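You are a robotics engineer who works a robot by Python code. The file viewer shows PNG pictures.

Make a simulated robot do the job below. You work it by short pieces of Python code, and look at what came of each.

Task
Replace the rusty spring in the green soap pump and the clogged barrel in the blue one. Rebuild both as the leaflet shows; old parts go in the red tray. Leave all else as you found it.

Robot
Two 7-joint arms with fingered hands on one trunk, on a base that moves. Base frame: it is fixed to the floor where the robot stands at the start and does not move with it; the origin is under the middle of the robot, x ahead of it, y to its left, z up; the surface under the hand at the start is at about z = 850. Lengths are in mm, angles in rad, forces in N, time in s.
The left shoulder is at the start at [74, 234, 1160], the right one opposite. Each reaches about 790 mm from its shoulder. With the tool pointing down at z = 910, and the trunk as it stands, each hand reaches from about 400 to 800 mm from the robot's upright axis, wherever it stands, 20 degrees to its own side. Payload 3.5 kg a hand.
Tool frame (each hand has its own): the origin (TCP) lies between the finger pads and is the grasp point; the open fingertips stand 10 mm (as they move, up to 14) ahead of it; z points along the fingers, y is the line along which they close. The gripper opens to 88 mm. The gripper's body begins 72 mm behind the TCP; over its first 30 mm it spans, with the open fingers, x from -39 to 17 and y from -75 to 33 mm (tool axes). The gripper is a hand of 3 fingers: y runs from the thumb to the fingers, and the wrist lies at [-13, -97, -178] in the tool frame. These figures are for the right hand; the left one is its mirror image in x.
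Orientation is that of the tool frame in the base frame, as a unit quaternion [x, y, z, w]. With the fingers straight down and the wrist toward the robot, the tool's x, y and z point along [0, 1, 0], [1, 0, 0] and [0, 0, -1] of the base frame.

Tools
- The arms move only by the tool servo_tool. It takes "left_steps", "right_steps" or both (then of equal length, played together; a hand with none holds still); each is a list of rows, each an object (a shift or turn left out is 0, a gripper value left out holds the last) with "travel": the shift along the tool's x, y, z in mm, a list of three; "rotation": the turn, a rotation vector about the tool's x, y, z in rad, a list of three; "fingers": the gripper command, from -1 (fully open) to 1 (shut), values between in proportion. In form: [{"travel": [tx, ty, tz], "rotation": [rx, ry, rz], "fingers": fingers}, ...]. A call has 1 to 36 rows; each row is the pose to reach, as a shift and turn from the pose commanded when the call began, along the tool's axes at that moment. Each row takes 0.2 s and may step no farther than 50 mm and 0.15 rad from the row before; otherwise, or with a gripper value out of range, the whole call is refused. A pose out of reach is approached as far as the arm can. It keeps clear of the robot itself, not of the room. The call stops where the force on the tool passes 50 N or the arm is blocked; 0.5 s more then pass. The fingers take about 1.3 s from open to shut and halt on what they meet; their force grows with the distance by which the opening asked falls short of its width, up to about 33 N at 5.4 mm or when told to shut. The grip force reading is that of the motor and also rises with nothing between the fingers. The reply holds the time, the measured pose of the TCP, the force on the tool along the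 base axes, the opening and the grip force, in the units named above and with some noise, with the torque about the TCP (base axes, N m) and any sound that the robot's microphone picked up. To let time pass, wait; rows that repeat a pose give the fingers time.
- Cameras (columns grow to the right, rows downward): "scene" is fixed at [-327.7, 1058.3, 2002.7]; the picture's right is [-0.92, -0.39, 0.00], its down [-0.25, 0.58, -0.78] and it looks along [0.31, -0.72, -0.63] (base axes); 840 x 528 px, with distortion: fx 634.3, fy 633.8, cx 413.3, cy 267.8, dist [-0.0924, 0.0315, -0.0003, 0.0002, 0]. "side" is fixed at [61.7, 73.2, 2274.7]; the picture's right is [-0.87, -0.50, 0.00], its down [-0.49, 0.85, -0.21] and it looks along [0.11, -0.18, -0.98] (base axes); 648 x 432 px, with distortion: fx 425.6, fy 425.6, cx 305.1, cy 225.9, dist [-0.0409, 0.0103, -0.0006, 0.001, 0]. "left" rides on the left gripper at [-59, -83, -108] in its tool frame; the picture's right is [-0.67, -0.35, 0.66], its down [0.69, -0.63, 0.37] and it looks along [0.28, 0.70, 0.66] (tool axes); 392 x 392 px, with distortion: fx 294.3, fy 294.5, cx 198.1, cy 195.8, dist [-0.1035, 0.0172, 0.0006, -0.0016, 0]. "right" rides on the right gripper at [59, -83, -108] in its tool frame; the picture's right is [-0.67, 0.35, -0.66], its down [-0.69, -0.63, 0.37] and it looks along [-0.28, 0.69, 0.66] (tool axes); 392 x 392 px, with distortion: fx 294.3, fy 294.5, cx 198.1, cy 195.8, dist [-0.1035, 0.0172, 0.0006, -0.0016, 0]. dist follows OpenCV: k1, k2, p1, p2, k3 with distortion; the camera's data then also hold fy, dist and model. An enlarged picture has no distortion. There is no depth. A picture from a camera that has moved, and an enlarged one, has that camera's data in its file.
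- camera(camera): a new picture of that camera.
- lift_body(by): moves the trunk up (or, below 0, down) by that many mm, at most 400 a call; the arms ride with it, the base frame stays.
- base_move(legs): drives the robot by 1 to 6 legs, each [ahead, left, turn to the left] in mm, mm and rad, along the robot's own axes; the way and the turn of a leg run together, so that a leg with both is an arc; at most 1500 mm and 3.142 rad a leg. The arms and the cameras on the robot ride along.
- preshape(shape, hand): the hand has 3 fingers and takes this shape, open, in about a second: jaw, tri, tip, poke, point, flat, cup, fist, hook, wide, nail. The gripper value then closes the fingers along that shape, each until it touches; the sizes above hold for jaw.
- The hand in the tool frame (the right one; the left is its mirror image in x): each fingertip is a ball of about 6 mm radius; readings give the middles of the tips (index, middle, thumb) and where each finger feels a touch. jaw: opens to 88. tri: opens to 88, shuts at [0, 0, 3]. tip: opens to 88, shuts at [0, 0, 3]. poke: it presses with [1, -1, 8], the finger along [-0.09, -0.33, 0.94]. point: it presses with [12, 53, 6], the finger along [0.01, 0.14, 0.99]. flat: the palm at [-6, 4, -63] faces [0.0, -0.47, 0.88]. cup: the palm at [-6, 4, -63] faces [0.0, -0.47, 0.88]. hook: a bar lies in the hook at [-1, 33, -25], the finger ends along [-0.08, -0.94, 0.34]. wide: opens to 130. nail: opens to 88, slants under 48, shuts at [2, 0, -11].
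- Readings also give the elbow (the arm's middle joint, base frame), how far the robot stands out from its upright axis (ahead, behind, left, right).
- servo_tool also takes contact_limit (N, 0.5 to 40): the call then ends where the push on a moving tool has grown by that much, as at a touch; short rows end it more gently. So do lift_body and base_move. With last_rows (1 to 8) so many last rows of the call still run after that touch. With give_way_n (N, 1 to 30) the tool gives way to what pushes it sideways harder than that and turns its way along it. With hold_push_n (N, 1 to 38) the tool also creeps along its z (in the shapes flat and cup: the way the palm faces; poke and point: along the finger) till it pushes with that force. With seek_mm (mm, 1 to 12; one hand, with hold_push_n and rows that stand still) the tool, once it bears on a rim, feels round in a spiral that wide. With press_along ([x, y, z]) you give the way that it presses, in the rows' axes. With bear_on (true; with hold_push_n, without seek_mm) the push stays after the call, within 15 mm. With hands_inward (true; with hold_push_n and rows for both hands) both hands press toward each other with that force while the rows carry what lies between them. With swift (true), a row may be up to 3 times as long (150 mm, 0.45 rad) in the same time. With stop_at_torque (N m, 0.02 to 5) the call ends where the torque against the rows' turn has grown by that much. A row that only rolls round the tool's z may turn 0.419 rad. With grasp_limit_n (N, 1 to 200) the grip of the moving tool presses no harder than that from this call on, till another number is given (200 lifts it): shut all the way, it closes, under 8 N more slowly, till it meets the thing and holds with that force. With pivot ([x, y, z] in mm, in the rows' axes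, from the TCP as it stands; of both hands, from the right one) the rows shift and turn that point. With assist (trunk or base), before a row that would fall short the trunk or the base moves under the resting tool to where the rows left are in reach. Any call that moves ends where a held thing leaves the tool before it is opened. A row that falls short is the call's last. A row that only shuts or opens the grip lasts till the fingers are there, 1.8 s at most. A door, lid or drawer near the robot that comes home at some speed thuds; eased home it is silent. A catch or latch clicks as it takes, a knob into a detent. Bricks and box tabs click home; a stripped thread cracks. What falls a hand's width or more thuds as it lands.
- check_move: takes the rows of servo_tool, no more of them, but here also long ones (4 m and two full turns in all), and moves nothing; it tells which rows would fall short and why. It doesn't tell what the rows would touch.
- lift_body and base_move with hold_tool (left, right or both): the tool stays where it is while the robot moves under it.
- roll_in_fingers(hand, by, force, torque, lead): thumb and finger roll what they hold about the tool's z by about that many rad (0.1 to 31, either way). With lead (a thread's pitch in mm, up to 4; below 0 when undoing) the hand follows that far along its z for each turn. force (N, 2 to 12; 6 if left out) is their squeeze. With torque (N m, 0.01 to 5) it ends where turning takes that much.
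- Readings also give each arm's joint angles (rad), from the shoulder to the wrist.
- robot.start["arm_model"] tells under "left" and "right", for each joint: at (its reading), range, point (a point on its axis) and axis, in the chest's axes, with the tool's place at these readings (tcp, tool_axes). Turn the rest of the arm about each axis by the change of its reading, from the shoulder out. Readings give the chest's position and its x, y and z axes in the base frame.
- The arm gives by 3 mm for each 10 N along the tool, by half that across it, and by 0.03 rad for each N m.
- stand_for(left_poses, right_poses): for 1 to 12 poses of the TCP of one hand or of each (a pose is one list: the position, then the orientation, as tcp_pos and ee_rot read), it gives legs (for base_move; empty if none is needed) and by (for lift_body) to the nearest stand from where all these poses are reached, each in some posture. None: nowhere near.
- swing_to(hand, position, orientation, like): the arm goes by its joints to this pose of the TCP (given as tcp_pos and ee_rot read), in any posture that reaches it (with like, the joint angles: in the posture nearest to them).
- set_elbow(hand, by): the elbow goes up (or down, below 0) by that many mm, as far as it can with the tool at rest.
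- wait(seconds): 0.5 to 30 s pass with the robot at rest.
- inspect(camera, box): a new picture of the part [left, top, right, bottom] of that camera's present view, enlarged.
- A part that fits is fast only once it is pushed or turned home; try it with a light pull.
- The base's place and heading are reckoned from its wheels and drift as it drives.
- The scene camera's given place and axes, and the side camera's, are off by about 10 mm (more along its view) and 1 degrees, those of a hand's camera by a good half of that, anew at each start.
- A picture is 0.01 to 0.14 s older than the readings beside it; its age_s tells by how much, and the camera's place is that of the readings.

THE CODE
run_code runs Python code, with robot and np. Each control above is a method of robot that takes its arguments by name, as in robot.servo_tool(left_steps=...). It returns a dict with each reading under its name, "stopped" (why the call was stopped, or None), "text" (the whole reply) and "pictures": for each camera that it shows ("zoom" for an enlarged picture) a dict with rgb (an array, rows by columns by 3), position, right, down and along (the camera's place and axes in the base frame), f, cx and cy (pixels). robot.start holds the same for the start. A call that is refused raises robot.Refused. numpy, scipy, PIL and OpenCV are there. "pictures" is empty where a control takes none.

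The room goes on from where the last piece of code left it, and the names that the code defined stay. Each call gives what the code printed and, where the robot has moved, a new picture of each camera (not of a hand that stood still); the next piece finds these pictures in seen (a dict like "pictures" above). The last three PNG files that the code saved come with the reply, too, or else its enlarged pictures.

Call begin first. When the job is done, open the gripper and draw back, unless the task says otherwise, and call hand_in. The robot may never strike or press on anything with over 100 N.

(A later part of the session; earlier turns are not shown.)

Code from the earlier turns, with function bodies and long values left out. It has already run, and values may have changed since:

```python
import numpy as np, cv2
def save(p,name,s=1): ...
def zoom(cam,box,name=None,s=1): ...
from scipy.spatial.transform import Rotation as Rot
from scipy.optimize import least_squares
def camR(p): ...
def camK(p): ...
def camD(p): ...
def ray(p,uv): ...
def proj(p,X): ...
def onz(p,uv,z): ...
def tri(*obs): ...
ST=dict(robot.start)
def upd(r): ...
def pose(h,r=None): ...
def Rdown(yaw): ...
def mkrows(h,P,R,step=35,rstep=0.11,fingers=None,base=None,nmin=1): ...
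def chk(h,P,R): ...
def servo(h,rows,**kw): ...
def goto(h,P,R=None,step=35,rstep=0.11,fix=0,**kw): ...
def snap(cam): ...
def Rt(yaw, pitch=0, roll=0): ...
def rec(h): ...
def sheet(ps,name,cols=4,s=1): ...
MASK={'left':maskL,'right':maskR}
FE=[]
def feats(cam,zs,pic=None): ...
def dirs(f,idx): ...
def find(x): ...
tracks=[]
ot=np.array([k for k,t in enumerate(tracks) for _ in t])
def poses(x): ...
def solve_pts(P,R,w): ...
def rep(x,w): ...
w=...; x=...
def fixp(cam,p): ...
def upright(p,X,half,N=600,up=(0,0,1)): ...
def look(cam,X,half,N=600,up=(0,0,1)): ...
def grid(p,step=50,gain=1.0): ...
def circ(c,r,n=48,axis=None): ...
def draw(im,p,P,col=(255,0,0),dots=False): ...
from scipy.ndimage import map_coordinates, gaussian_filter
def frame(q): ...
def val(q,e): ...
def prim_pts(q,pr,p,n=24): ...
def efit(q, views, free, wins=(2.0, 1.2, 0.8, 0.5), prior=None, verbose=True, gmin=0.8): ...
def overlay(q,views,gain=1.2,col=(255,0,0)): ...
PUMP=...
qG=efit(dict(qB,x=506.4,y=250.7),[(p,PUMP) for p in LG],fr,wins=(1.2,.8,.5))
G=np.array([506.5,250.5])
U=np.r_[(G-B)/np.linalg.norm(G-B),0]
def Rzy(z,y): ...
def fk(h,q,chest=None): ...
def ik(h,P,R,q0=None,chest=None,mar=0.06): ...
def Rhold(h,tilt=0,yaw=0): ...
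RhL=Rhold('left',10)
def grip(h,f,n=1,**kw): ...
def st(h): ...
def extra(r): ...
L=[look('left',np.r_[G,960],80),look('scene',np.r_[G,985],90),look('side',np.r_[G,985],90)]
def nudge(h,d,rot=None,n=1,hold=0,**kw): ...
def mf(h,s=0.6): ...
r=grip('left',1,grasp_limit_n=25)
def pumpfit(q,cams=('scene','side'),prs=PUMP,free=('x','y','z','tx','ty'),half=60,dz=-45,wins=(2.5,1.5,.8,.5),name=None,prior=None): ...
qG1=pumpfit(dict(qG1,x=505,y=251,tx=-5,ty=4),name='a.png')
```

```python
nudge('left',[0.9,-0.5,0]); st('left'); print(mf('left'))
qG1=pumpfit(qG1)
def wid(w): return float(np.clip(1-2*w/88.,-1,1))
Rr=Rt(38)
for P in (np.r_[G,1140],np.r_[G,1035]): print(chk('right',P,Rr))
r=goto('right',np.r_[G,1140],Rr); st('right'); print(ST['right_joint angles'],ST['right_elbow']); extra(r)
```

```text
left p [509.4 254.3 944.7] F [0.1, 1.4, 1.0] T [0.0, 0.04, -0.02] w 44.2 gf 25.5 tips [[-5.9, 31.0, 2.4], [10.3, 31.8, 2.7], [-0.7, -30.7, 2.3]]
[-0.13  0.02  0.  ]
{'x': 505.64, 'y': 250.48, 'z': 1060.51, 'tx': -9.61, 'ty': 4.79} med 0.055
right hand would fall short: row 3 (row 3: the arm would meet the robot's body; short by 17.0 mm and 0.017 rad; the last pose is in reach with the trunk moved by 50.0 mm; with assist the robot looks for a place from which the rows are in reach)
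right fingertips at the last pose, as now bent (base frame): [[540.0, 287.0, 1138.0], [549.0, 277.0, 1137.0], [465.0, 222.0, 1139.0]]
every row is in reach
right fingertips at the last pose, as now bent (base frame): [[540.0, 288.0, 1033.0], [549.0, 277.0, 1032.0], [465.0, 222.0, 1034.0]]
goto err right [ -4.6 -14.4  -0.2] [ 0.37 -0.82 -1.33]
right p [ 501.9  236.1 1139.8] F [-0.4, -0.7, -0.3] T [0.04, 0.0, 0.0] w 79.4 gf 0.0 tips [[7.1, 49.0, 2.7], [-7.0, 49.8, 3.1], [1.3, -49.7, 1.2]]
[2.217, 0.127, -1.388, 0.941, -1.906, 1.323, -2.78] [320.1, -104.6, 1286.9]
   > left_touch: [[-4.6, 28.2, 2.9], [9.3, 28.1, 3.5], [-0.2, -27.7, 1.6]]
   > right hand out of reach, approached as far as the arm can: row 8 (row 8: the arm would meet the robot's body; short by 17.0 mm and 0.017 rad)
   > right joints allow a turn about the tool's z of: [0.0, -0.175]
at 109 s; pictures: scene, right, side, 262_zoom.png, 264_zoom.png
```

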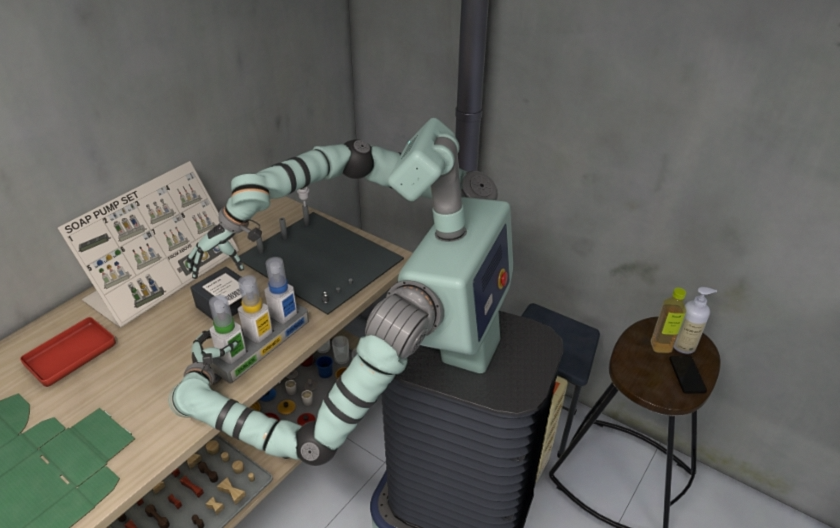

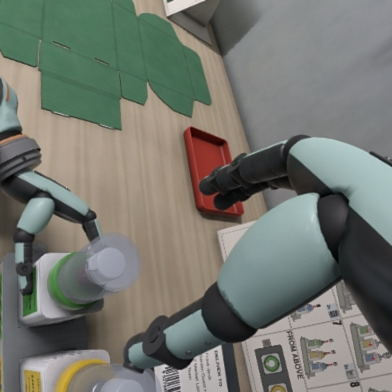

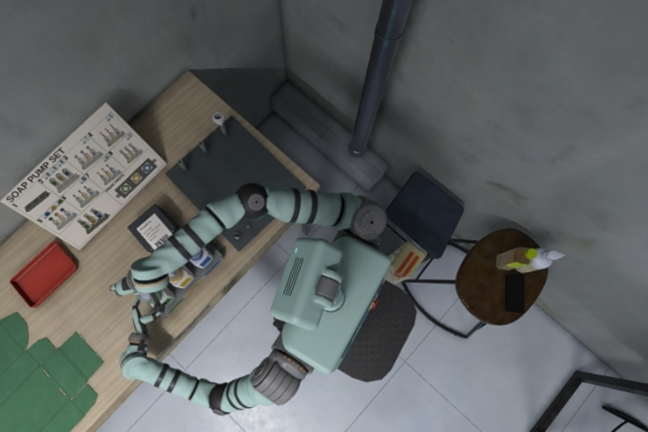

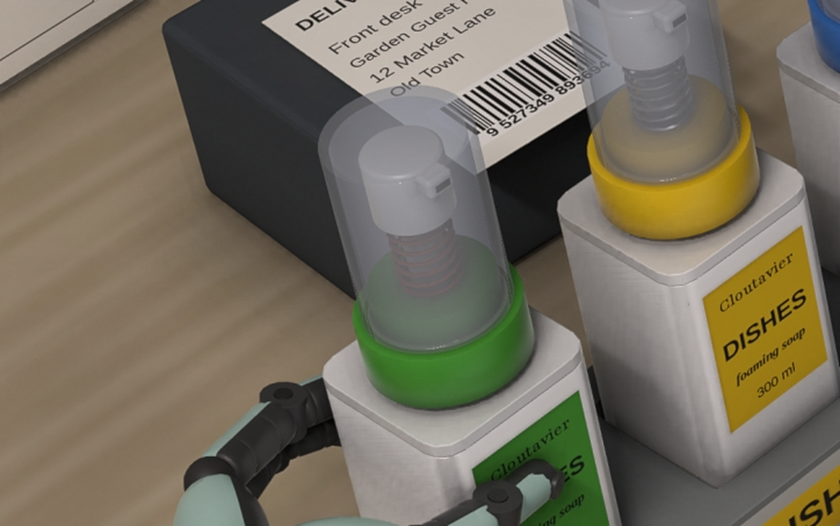

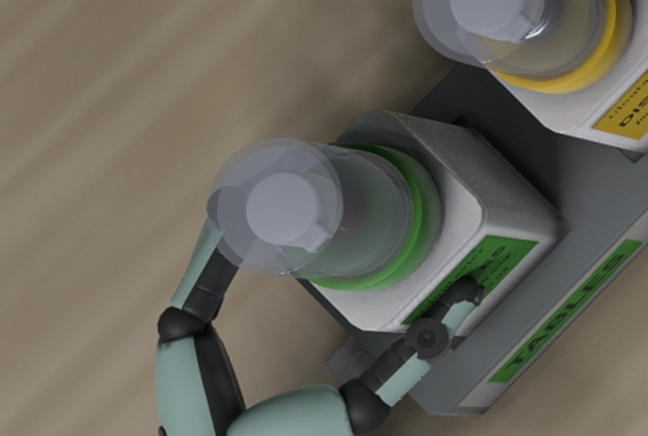

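```python
grip('left',wid(72)); st('left')
r=upd(robot.lift_body(by=70,hold_tool='both')); print(r['stopped']); extra(r); st('left'); st('right')
print(ST['chest position'],ST['chest axes'],ST['left_joint angles'],ST['right_joint angles'],ST['left_elbow'])
for P in (np.r_[G,1140],np.r_[G,1035]): print(chk('right',P,Rr))
```

```text
left p [509.6 254.7 944.9] F [0.0, 0.8, 0.4] T [-0.02, 0.03, 0.0] w 73.3 gf 0.1 tips [[-5.3, 41.8, 4.4], [8.8, 42.0, 4.8], [-0.1, -43.7, 2.1]]
None
left p [510.6 253.9 945.4] F [0.2, 0.6, -0.8] T [-0.02, -0.04, -0.01] w 72.2 gf 0.1 tips [[-5.3, 41.8, 4.4], [8.8, 42.0, 4.8], [0.5, -42.7, 2.0]]
right p [ 501.   234.9 1137.4] F [0.4, -0.2, -0.2] T [-0.01, -0.02, -0.02] w 79.4 gf 0.0 tips [[7.1, 49.0, 2.7], [-7.0, 49.8, 3.1], [1.3, -49.7, 1.2]]
[-5.4, 3.2, 1218.4] [[0.9973, -0.0002, -0.073], [0.0, 1.0, -0.002], [0.073, 0.002, 0.9973]] [0.436, 0.508, 0.148, 1.143, 2.327, -1.606, 0.429] [2.014, 0.065, -1.426, 0.937, -1.976, 1.201, -2.716] [172.4, 378.3, 986.8]
every row is in reach
right fingertips at the last pose, as now bent (base frame): [[540.0, 288.0, 1140.0], [550.0, 277.0, 1139.0], [466.0, 222.0, 1141.0]]
every row is in reach
right fingertips at the last pose, as now bent (base frame): [[540.0, 288.0, 1035.0], [549.0, 278.0, 1034.0], [466.0, 222.0, 1036.0]]
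at 115 s; pictures: scene, left, side
```

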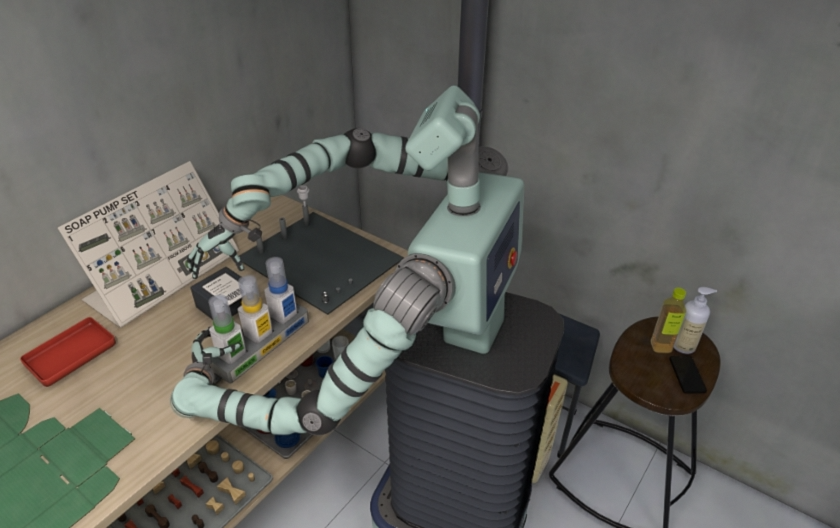

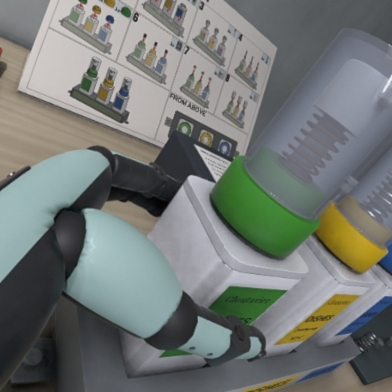

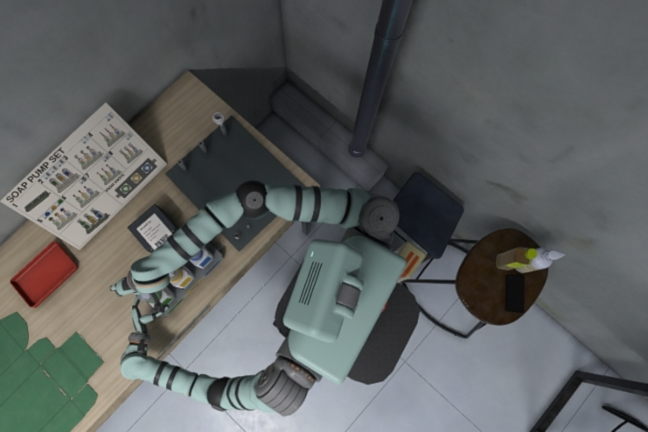

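```python
_goto=goto
def goto(h,P,R=None,force=False,**kw):
    if R is None: R=pose(h)[1]
    t=chk(h,P,R)
    if not t.startswith('every') and not force: raise RuntimeError(t.split('\n')[0])
    return _goto(h,P,R,**kw)
goto('right',np.r_[G,1100],Rr,fix=1)
grip('left',1,grasp_limit_n=8); grip('left',1,grasp_limit_n=25); st('left'); print(mf('left'))
qG1=pumpfit(dict(qG1,x=506.5,y=250.5,tx=0,ty=0),cams=('scene','left','right'),name='a.png')
```

```text
left p [510.8 254.  947.3] F [1.2, 0.1, 0.4] T [0.01, -0.02, 0.01] w 47.0 gf 24.8 tips [[-5.2, 31.6, 3.7], [8.9, 33.3, 2.6], [0.3, -30.3, 3.5]]
[-0.32 -0.38 -0.27]
{'x': 507.97, 'y': 248.41, 'z': 1061.17, 'tx': 22.93, 'ty': -43.8} med 0.139
at 128 s; pictures: scene, right, left, side, a.png
```

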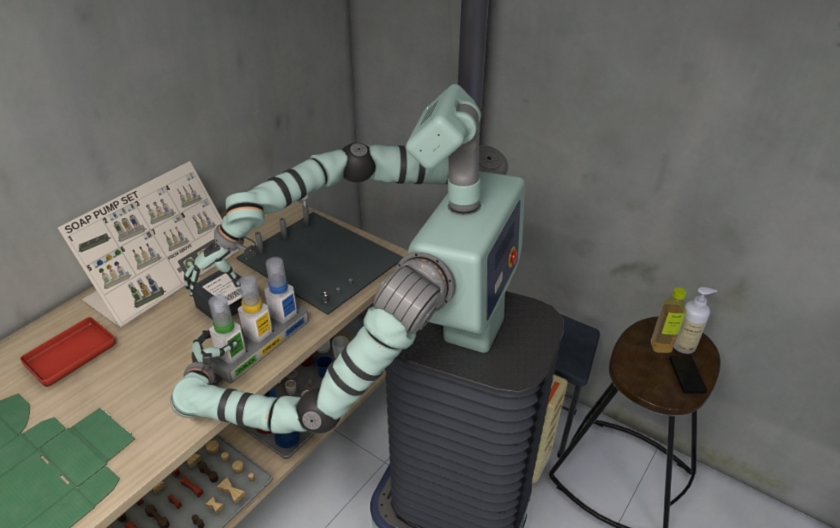

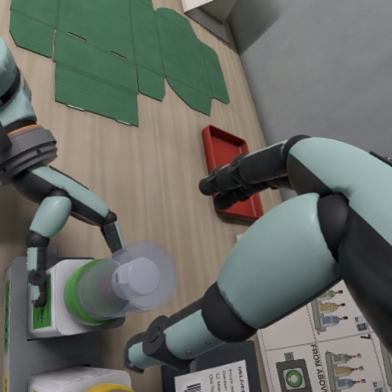

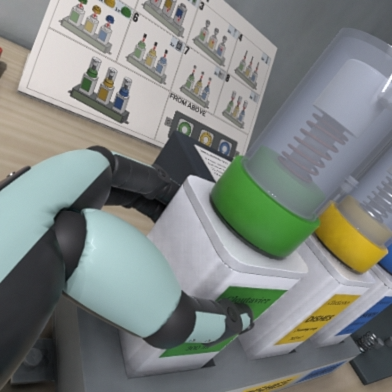

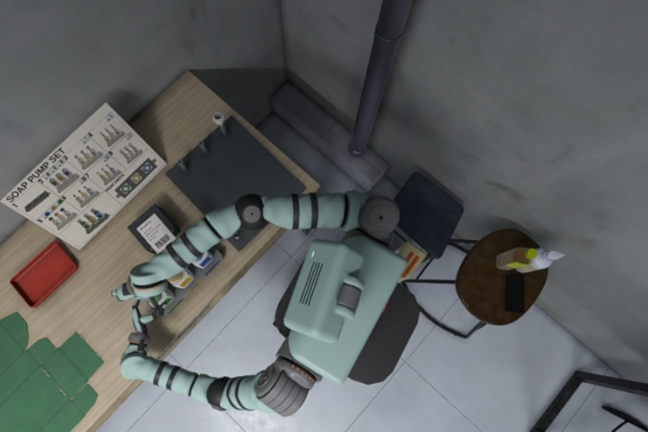

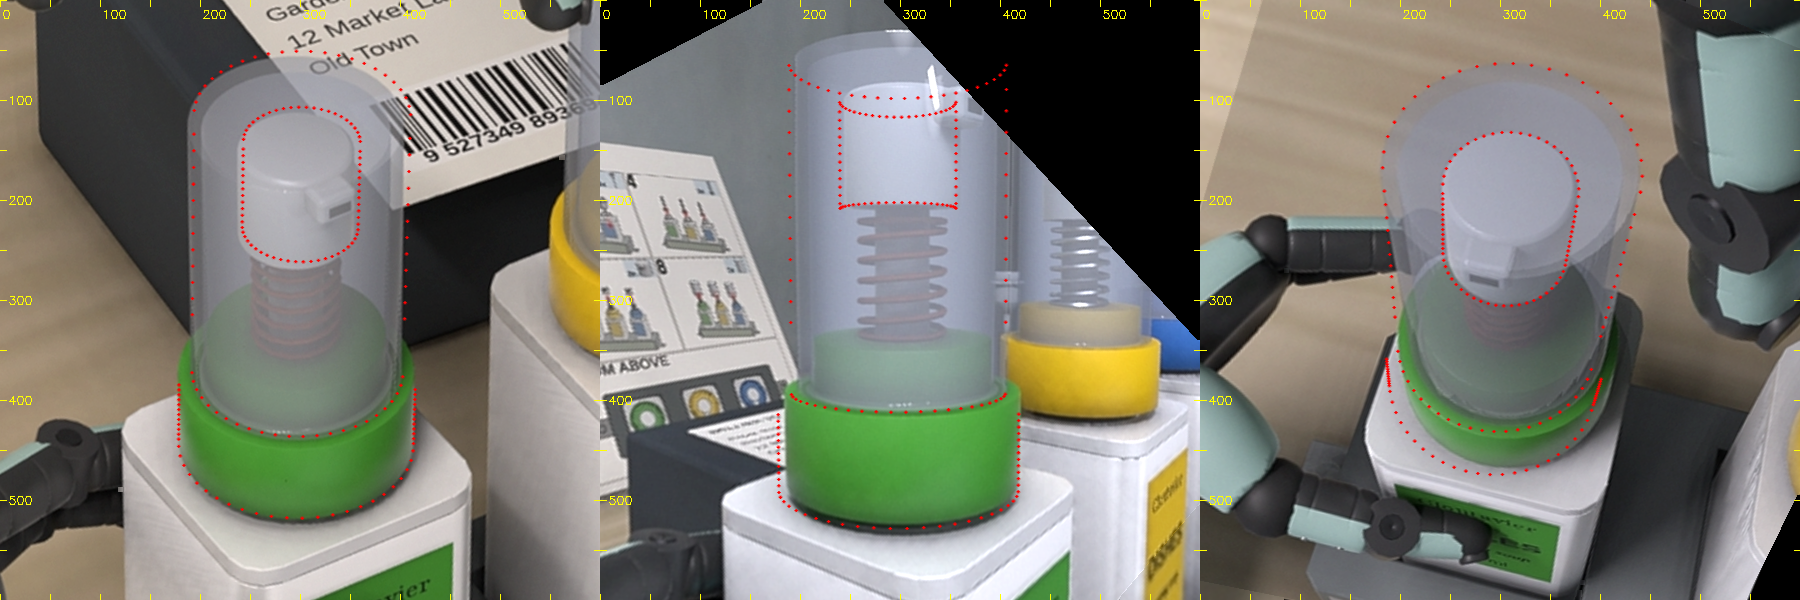

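```python
# landmark database from the bundle adjustment
xBA=x.copy()
e_,X_,_=rep(xBA,w); en_=np.linalg.norm(e_,axis=1)
good=np.bincount(ot,en_<0.8,len(tracks)); 
DBX=[];DBD=[]
for k,t in enumerate(tracks):
    if good[k]<3: continue
    for (i,n),ee in zip(t,en_[ot==k]):
        if ee<0.8:
            a=np.argmin(np.linalg.norm(FE[i]['n']-n,axis=1)); DBX.append(X_[k]); DBD.append(FE[i]['d'][a])
DBX=np.array(DBX);DBD=np.array(DBD,np.float32); print(DBX.shape,DBX.min(0),DBX.max(0))
def lm_obs(cam,boxes=([0,0,200,200],[192,0,392,200],[0,192,200,392],[192,192,392,392]),gate=0.04):
    pic=snap(cam); zs=[fixp(cam,zoom(cam,b)) for b in boxes]
    f=feats(cam,zs,pic if cam in MASK else None)
    Xc=(DBX-f['pos'])@f['R'].T; pn=Xc[:,:2]/Xc[:,2:]
    dd=2-2*f['d']@DBD.T
    far=np.linalg.norm(f['n'][:,None]-pn[None],axis=2)>gate; dd[far]=9
    k=dd.argmin(1); ok=dd.min(1)<0.07
    return f,DBX[k[ok]],f['n'][ok]
def locate(cam,sr=0.004,stt=5,**kw):
    f,Xs,ns=lm_obs(cam,**kw)
    def res(y):
        R=f['R']@Rot.from_rotvec(y[:3]*1e-3).as_matrix().T; Xc=(Xs-f['pos']-y[3:])@R.T
        return np.r_[((Xc[:,:2]/Xc[:,2:]-ns)*f['f']).ravel(),y[:3]*1e-3/sr*0.3,y[3:]/stt*0.3]
    y=np.zeros(6)
    for fs in (3,1,0.4): s=least_squares(res,y,loss='cauchy',f_scale=fs); y=s.x
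    e=np.linalg.norm(s.fun[:-6].reshape(-1,2),axis=1)
    print(cam,'n',len(e),'inl',(e<0.8).sum(),'rot mrad',y[:3],'true-read',y[3:],'sd',0.3*np.sqrt(np.diag(np.linalg.inv(s.jac.T@s.jac))))
    return y
for i in range(2):
    upd(robot.wait(seconds=0.5)); locate('left'); locate('right'); print(ST['robot x, y, heading'],ST['left_tcp_pos'],ST['right_tcp_pos'])
save(np.zeros((8,8,3),np.uint8),'a.png')
```

```text
(5674, 3) [ 450.27 -157.1   844.31] [1234.7   848.93 1114.7 ]
left n 211 inl 164 rot mrad [-1.36 -0.49 -6.15] true-read [ 1.82  2.46 -2.21] sd [0.41 0.91 0.75 0.36 0.29 0.48]
right n 65 inl 55 rot mrad [ 1.56 -0.52  1.69] true-read [-0.63  0.58 -0.71] sd [0.67 1.21 0.52 0.28 0.36 0.74]
[1.7, -1.7, -0.005] [510.9, 254.1, 947.1] [507.0, 250.7, 1100.7]
left n 204 inl 158 rot mrad [-0.25 -0.   -2.9 ] true-read [ 2.    1.18 -1.07] sd [0.41 0.95 0.75 0.35 0.29 0.49]
right n 63 inl 52 rot mrad [1.81 1.   0.9 ] true-read [-0.1   0.87 -0.01] sd [0.81 1.44 0.62 0.39 0.43 0.85]
[1.7, -1.7, -0.005] [510.8, 254.1, 947.3] [506.9, 250.7, 1100.8]
at 144 s; pictures: scene, side, a.png
```

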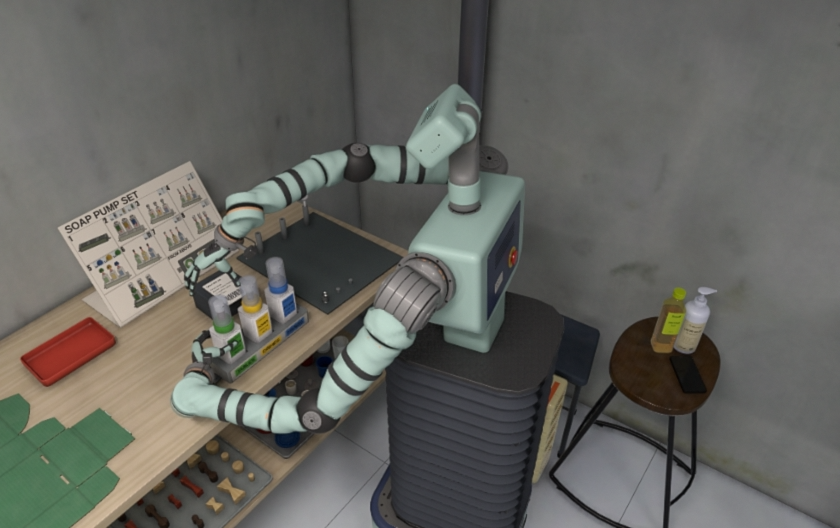

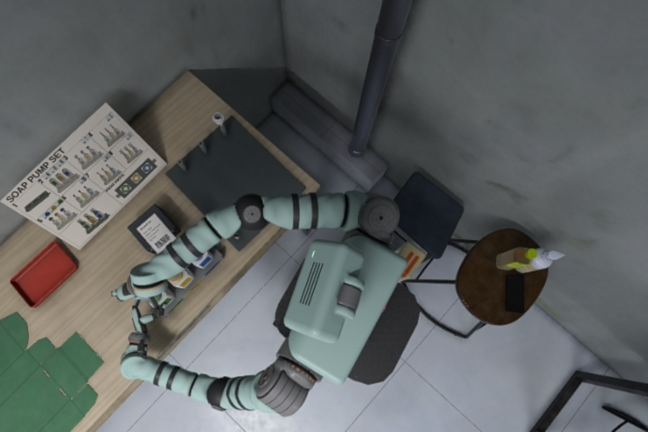

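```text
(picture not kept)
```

```python
_pp=prim_pts
def prim_pts(q,pr,p,n=24):
    if pr[0]=='arc' and pr[3]=='top':
        c,a=frame(q); above=(np.array(p['position'])-c)@a>val(q,pr[2])
        pr=pr[:3]+('back' if above else 'front',)
    return _pp(q,pr,p,n)
def efit(q,views,free,wins=(2.0,1.2,0.8,0.5),prior=None,verbose=True,gmin=0.8,shift=None):
    # shift: per view prior sigma (mm) of an image offset, baked into the picture afterwards
    q=dict(q); q0=dict(q); prior=prior or {}; nf=len(free); nv=len(views)
    shift=np.array(shift if shift is not None else [1e-3]*nv,float); sh=np.zeros(2*nv)
    ims=[gaussian_filter(p['rgb'].astype(np.float32),(1.2,1.2,0)) for p,_ in views]
    vm=[cv2.erode((p['rgb'].sum(2)>0).astype(np.uint8),np.ones((15,15),np.uint8),borderValue=0) for p,_ in views]
    scs=[p['f']/np.linalg.norm(frame(q)[0]-p['position']) for p,_ in views]
    for win in wins:
        OB=[]
        for vi,((p,prs),im) in enumerate(zip(views,ims)):
            sc=scs[vi]
            for pr in prs:
                P,Tn=prim_pts(q,pr,p); uv=proj(p,P); t=proj(p,P+0.05*Tn)-uv; t/=np.linalg.norm(t,axis=1,keepdims=True)+1e-12; nn=np.c_[-t[:,1],t[:,0]]
                uv=uv+sh[2*vi:2*vi+2]*sc
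                s=np.arange(-win*sc-1,win*sc+1.01,0.25); prof=0
                for dt in (-2,0,2):
                    pts=uv[:,None,:]+s[None,:,None]*nn[:,None,:]+dt*t[:,None,:]
                    prof=prof+np.stack([map_coordinates(im[...,ch],[pts[...,1],pts[...,0]],order=1,mode='nearest') for ch in range(3)],-1)/3
                g=np.linalg.norm(prof[:,8:]-prof[:,:-8],axis=2)/2; ss=s[4:-4]
                k=g.argmax(1); gm=g.max(1); ok=(k>0)&(k<len(ss)-1)&(gm>gmin)
                tg=uv+ss[k][:,None]*nn
                ok&=map_coordinates(vm[vi],[tg[:,1],tg[:,0]],order=0)>0
                OB.append((vi,p,pr,tg,nn,ok*np.sqrt(np.minimum(gm,6)/6),sc))
        def res(x):
            qq=dict(q); qq.update(zip(free,x[:nf])); s_=x[nf:]
            return np.concatenate([((proj(p,prim_pts(qq,pr,p)[0])+s_[2*vi:2*vi+2]*sc-tg)*nn).sum(1)*w/sc for vi,p,pr,tg,nn,w,sc in OB]+[[(qq[k]-q0[k])/prior.get(k,30 if k in('tx','ty') else 10)*0.15 for k in free],s_/np.repeat(shift,2)*0.15])
        npri=nf+2*nv; fs=max(0.12,win/5)
        def rres(x):
            r=res(x); a=r[:-npri]; r[:-npri]=np.sign(a)*fs*np.sqrt(np.log1p((a/fs)**2)); return r
        s=least_squares(rres,np.r_[[q[k] for k in free],sh],method='lm',max_nfev=200)
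        q.update(zip(free,s.x[:nf])); sh=s.x[nf:]
    for vi,(p,_) in enumerate(views):
        p['cx']+=sh[2*vi]*scs[vi]; p['cy']+=sh[2*vi+1]*scs[vi]
    a=np.abs(s.fun[:-npri])
    if verbose: print({k:round(float(q[k]),2) for k in free},'med',round(float(np.median(a[a>0])),3),'inl',round(float(((a>0)&(a<0.15)).mean()),2),'shifts',sh if shift.max()>0.01 else '')
    return q
SHP={'scene':0.3,'side':0.3,'left':1.0,'right':1.0}
def pumpfit(q,cams=('scene','side'),prs=None,free=('x','y','z','tx','ty'),half=60,dz=-45,wins=(2.5,1.5,.8,.5),name=None,prior=None,shift=True,Ls=None):
    global LAST
    prs=prs or PUMP
    c=frame(q)[0]+[0,0,dz]
    Ls=Ls or [look(cm,c,half) for cm in cams]; LAST=Ls
    vs=[(p,prs[p['cam']] if isinstance(prs,dict) else prs) for p in Ls]
    q=efit(q,vs,list(free),wins=wins,prior=prior,shift=[SHP[p['cam']] for p in Ls] if shift else None)
    if name: sheet(overlay(q,vs),name,len(Ls))
    return q
PUMP=[('sil','rc',-50,-5),('arc','rc',0,'top'),('arc','rh','zh','top'),('sil','rh','zhb+1','zh-2'),('arc','rh','zhb','front'),('sil','rk','zkb+2','zkb+17'),('arc','rc','zcb','front')]
qG1=pumpfit(dict(qG,x=506.5,y=250.5,tx=0,ty=0),cams=('scene','left','right'),name='a.png')
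```

```text
{'x': 507.89, 'y': 249.86, 'z': 1060.48, 'tx': 1.22, 'ty': 0.95} med 0.046 inl 0.83 shifts [-0.41  0.59  1.6  -0.18  0.87 -0.3 ]
at 150 s; pictures: a.png
```

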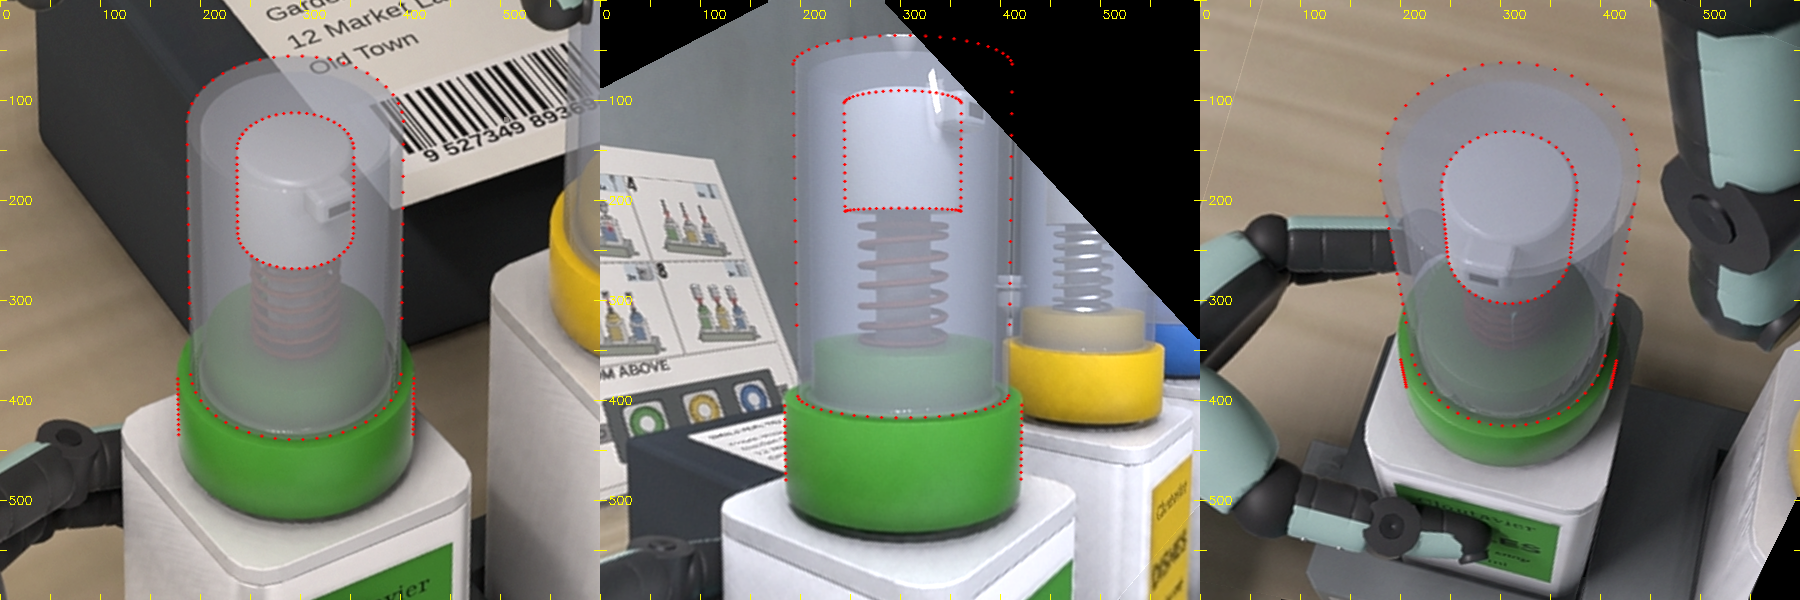

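```python
def tcp_for(C,R,z,r):
    off=((r+6)-np.sqrt((r+6)**2-49))/2
    return np.r_[C[0],C[1],z]-R.apply([0,off,0])
def log(tag=''):
    r=upd(robot.wait(seconds=0.5))
    print(tag,'R',np.array(r['right_tcp_pos']),np.array(r['right_mean force']),r['right_grip_width'],'| L',np.array(r['left_tcp_pos']),np.array(r['left_mean force']),r['left_grip_width'])
    return r
def snd(r):
    for l in r['text'].split('\n'):
        k=l.split(':')[0]
        if not any(k.endswith(s) for s in('time','tcp_pos','ee_rot','ft_force','ft_torque','grip_width','gripper_force','_shape','fingertips','joint angles','elbow','(down, up)','heading','stands out','chest position','chest axes','mean force','_touch','tool\'s z of')): print('   >',l)
def servo(h,rows,**kw):
    r=upd(robot.servo_tool(**{h+'_steps':rows},**kw)); snd(r); return r
G1=np.array([507.7,250.0])
grip('right',wid(62))
Pcap=tcp_for(G1,Rr,1040,21.3)
goto('right',Pcap,Rr,step=12,contact_limit=5,fix=2); st('right')
r=grip('right',1,grasp_limit_n=8); st('right'); print(r.get('right_touch'))
r=grip('right',1,grasp_limit_n=22); st('right'); log('gripped')
capG_pose=pose('right')
for i in range(5):
    r=nudge('right',[0,0,2],n=2,contact_limit=15); rr=log(i)
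    if r['stopped'] or rr['right_mean force'][2]<-20: break
L=[look('left',np.r_[G1,1015],60),look('scene',np.r_[G1,1015],60),look('right',np.r_[G1,1015],60)]
sheet([grid(p,gain=1.2) for p in L],'a.png',3)
```

```text
right p [ 506.7  250.6 1040.4] F [0.5, 0.6, 1.2] T [0.04, -0.01, 0.01] w 60.7 gf 0.0 tips [[7.5, 36.7, 2.8], [-6.8, 37.2, 3.0], [0.3, -37.3, 2.2]]
right p [ 506.7  250.8 1040.4] F [0.1, -0.1, -0.7] T [0.0, 0.01, 0.02] w 36.3 gf 7.8 tips [[7.1, 21.6, 3.8], [-6.7, 23.9, 2.9], [0.0, -25.3, 1.5]]
[[5.9, 18.0, 3.4], [-6.4, 20.2, 3.2], [-1.0, -21.0, 2.6]]
right p [ 506.7  250.7 1040.4] F [-0.4, -0.1, 0.3] T [0.01, 0.02, -0.02] w 31.3 gf 21.9 tips [[6.8, 20.7, 2.7], [-8.2, 22.5, 3.2], [-0.6, -25.1, 1.9]]
gripped R [ 506.7  250.7 1040.5] [-0.09  0.25  0.05] 31.0 | L [510.8 254.1 947.4] [-0.14 -0.25  0.65] 44.1
0 R [ 506.2  248.8 1041.6] [ 0.26  0.22 -0.45] 30.4 | L [510.7 254.  947.4] [-0.7  -0.1   0.45] 44.1
1 R [ 507.9  249.3 1043.6] [ 0.02  0.3  -0.45] 30.4 | L [510.8 254.  947.4] [ 0.06 -0.27  0.52] 44.1
2 R [ 507.6  248.9 1044.8] [ 0.14  0.41 -0.03] 30.4 | L [510.8 254.1 947.4] [-0.25 -0.32  0.88] 44.1
3 R [ 507.2  250.9 1046. ] [-0.59  0.09 -0.19] 30.4 | L [510.8 254.1 947.4] [-0.27  0.05  0.55] 44.1
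4 R [ 507.7  249.8 1049. ] [-0.22 -0.13  0.1 ] 30.4 | L [510.8 254.1 947.4] [-0.27 -0.28  0.78] 44.1
at 166 s; pictures: scene, right, side, a.png
```

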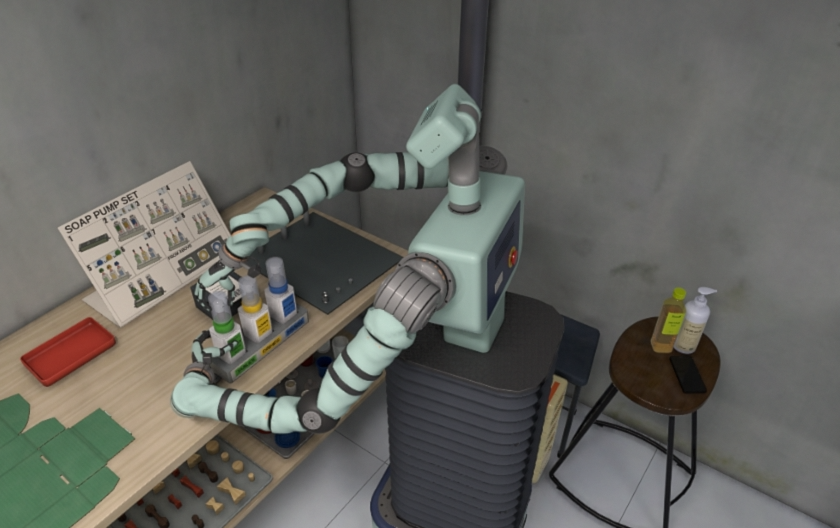

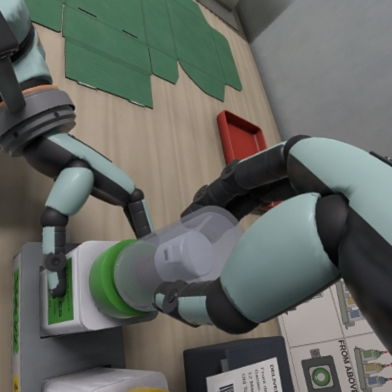

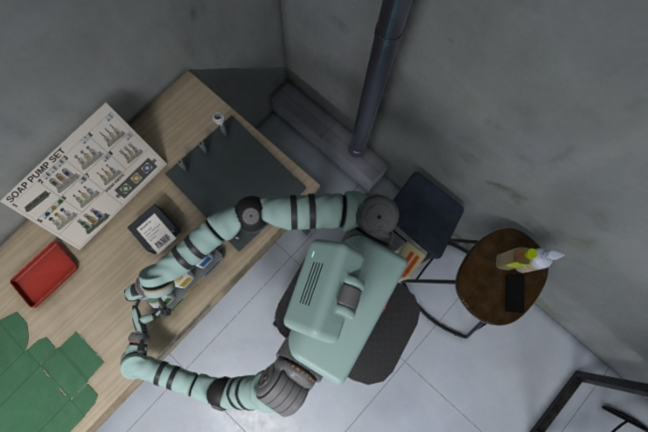

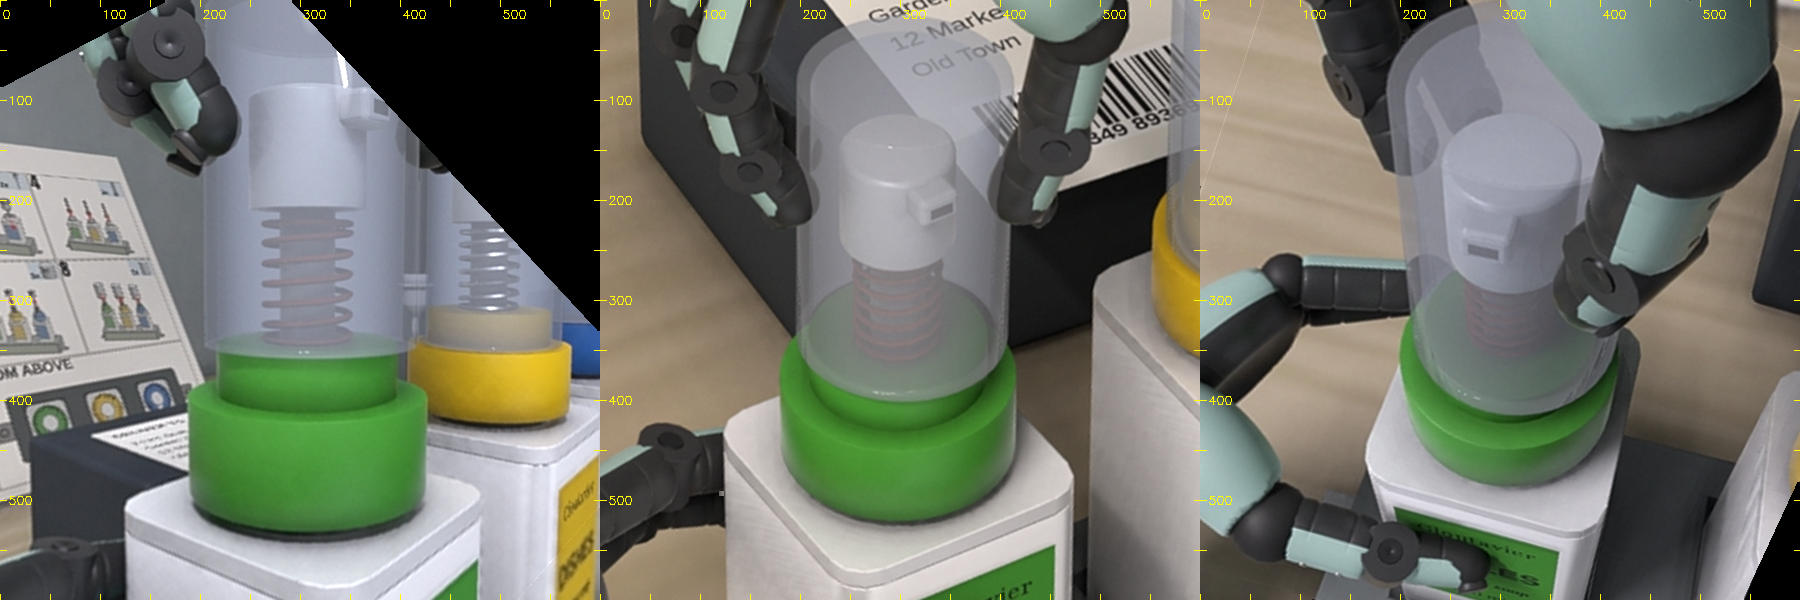

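```python
r=goto('right',np.r_[507.2,250.2,1125],Rr,step=8,contact_limit=4); st('right')
CAPG=np.array([520,-230.])
Rm=Rt(10)
goto('right',np.r_[500,60,1150],Rt(25))
goto('right',np.r_[500,-100,1150],Rt(15))
goto('right',np.r_[CAPG,1000],Rm); st('right'); print(ST['right_joint angles'])
# cap bottom is 43.9 under the TCP; mat near z=857
goto('right',np.r_[CAPG,915],Rm,step=20,fix=1); st('right')
r=nudge('right',[0,0,-20],n=20,contact_limit=2); st('right'); log()
L=[look('right',np.r_[CAPG,885],60),look('scene',np.r_[CAPG,885],60)]
sheet([grid(p,gain=1.4) for p in L],'a.png',2)
```

```text
right p [ 506.9  248.6 1125.1] F [0.4, -0.3, -0.5] T [0.0, -0.03, 0.01] w 30.1 gf 21.7 tips [[6.8, 20.7, 2.7], [-8.0, 22.1, 3.2], [0.7, -23.7, 1.7]]
goto err right [ 0.9  2.5 -1.2] [-0.45  0.35 -0.05]
goto err right [ 1.4  1.7 -0.7] [ 0.18 -0.15 -0.18]
right p [ 521.4 -228.3  999.3] F [-0.6, 0.3, -0.2] T [0.04, 0.0, 0.02] w 29.7 gf 21.5 tips [[8.1, 20.3, 2.9], [-7.2, 22.0, 3.3], [0.8, -23.9, 2.3]]
[1.613, 1.269, -1.745, 1.948, -2.381, 0.894, -2.194]
right p [ 520.4 -228.5  915.7] F [-0.1, -0.8, 1.6] T [0.01, 0.01, -0.03] w 29.4 gf 22.6 tips [[8.1, 20.3, 2.9], [-6.9, 23.1, 3.5], [0.4, -23.3, 1.8]]
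   > stopped in row 16 (right hand): the force on the tool changed by as much as was asked; the commanded pose now lies on the row's line, as far along as the tool got
right p [ 522.3 -229.2  902.2] F [0.1, 0.1, 1.8] T [-0.03, 0.02, 0.0] w 29.4 gf 21.9 tips [[7.3, 20.1, 2.4], [-7.0, 21.6, 3.0], [2.3, -22.5, 1.3]]
 R [ 522.3 -229.2  902.2] [-0.3   0.39  1.21] 29.4 | L [510.  254.1 944.6] [-0.38  0.11  0.81] 43.7
at 182 s; pictures: scene, right, side, a.png
```

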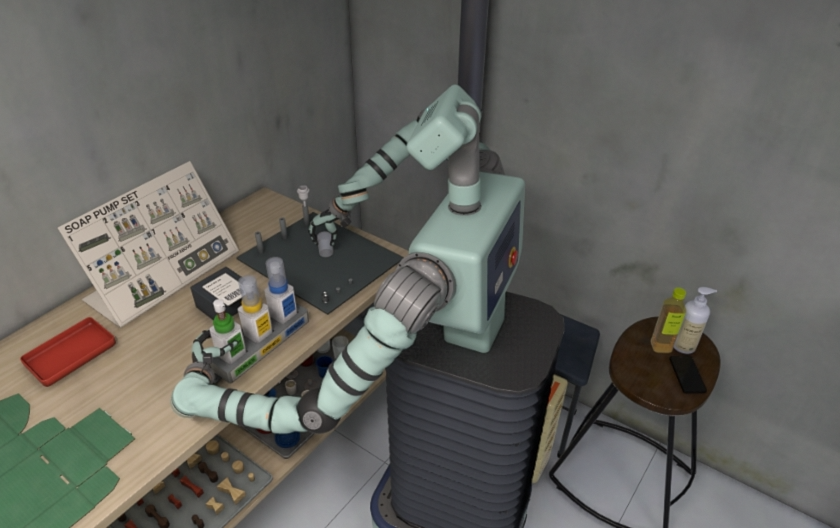

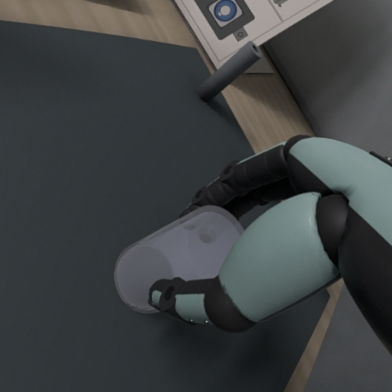

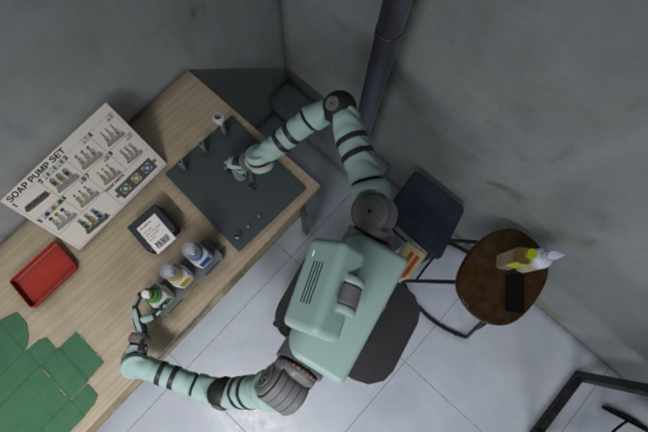

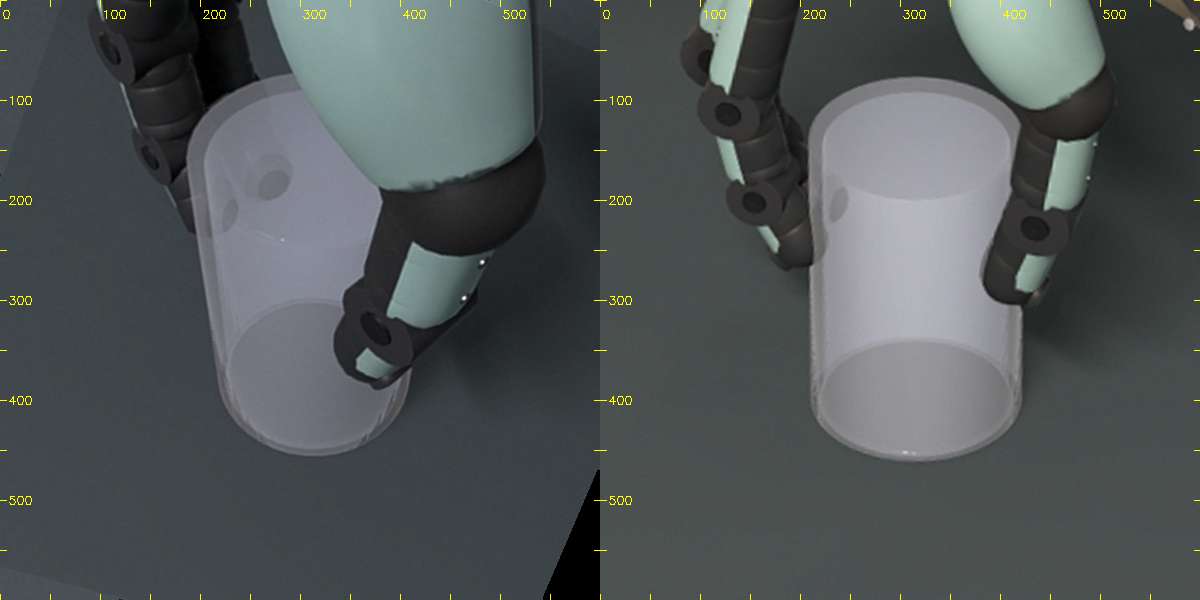

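```python
def release(h,w,n=1):
    grip(h,1,grasp_limit_n=4); r=grip(h,wid(w)); return r
release('right',64); st('right')
nudge('right',[0,0,60],n=4,contact_limit=4)
CAP=[('sil','rc',-60,-3),('arc','rc',0,'top'),('arc','rc',-64,'front')]
qc=pumpfit(dict(x=522,y=-229,z=921,rc=21.27),cams=('scene','right'),prs=CAP,free=('x','y','z'),dz=-30,name='b.png'); CAPG=np.array([qc['x'],qc['y']])
goto('right',np.r_[500,-150,1130],Rt(15))
goto('right',np.r_[500,60,1140],Rt(25))
goto('right',np.r_[G1,1110],Rr,fix=1); st('right'); st('left')
HEAD=[('arc','rh','zh','top'),('sil','rh','zhb+1','zh-2'),('arc','rh','zhb','front')]
COLLAR=[('sil','rk','zkb+2','zkb+17'),('sil','rs','zcb+1','zs-1'),('arc','rs','zcb','front')]
qG1.update(rs=18.2,zs=-53)
qG1=pumpfit(qG1,cams=('scene','left','right'),prs=HEAD+COLLAR,free=('x','y','z','tx','ty','rs','rh'),name='a.png')
```

```text
right p [ 522.  -228.8  902.4] F [0.6, -0.1, 0.3] T [0.01, 0.03, 0.01] w 63.7 gf 0.1 tips [[7.4, 36.9, 4.8], [-7.0, 37.7, 3.8], [0.5, -39.3, 1.8]]
{'x': 522.41, 'y': -235.02, 'z': 918.72} med 0.095 inl 0.4 shifts [ 0.19 -0.2  -0.96 -0.47]
goto err right [ 0.4  1.9 -0.5] [-0.55  0.42  0.11]
right p [ 507.1  249.9 1110.4] F [-1.3, 0.2, 0.3] T [0.03, -0.01, 0.01] w 64.7 gf 0.0 tips [[6.6, 37.8, 3.2], [-7.0, 37.7, 3.8], [0.5, -39.3, 1.8]]
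left p [510.2 253.8 945.2] F [0.4, 0.6, 1.0] T [0.01, -0.02, 0.04] w 43.7 gf 24.7 tips [[-5.1, 31.5, 2.9], [9.3, 33.0, 4.4], [-1.3, -30.8, 3.5]]
{'x': 508.08, 'y': 249.82, 'z': 1060.36, 'tx': -0.82, 'ty': 2.15, 'rs': 18.13, 'rh': 11.54} med 0.056 inl 0.83 shifts [-0.4   0.75  0.93 -0.18  0.3   0.08]
at 193 s; pictures: scene, right, side, b.png, a.png
```

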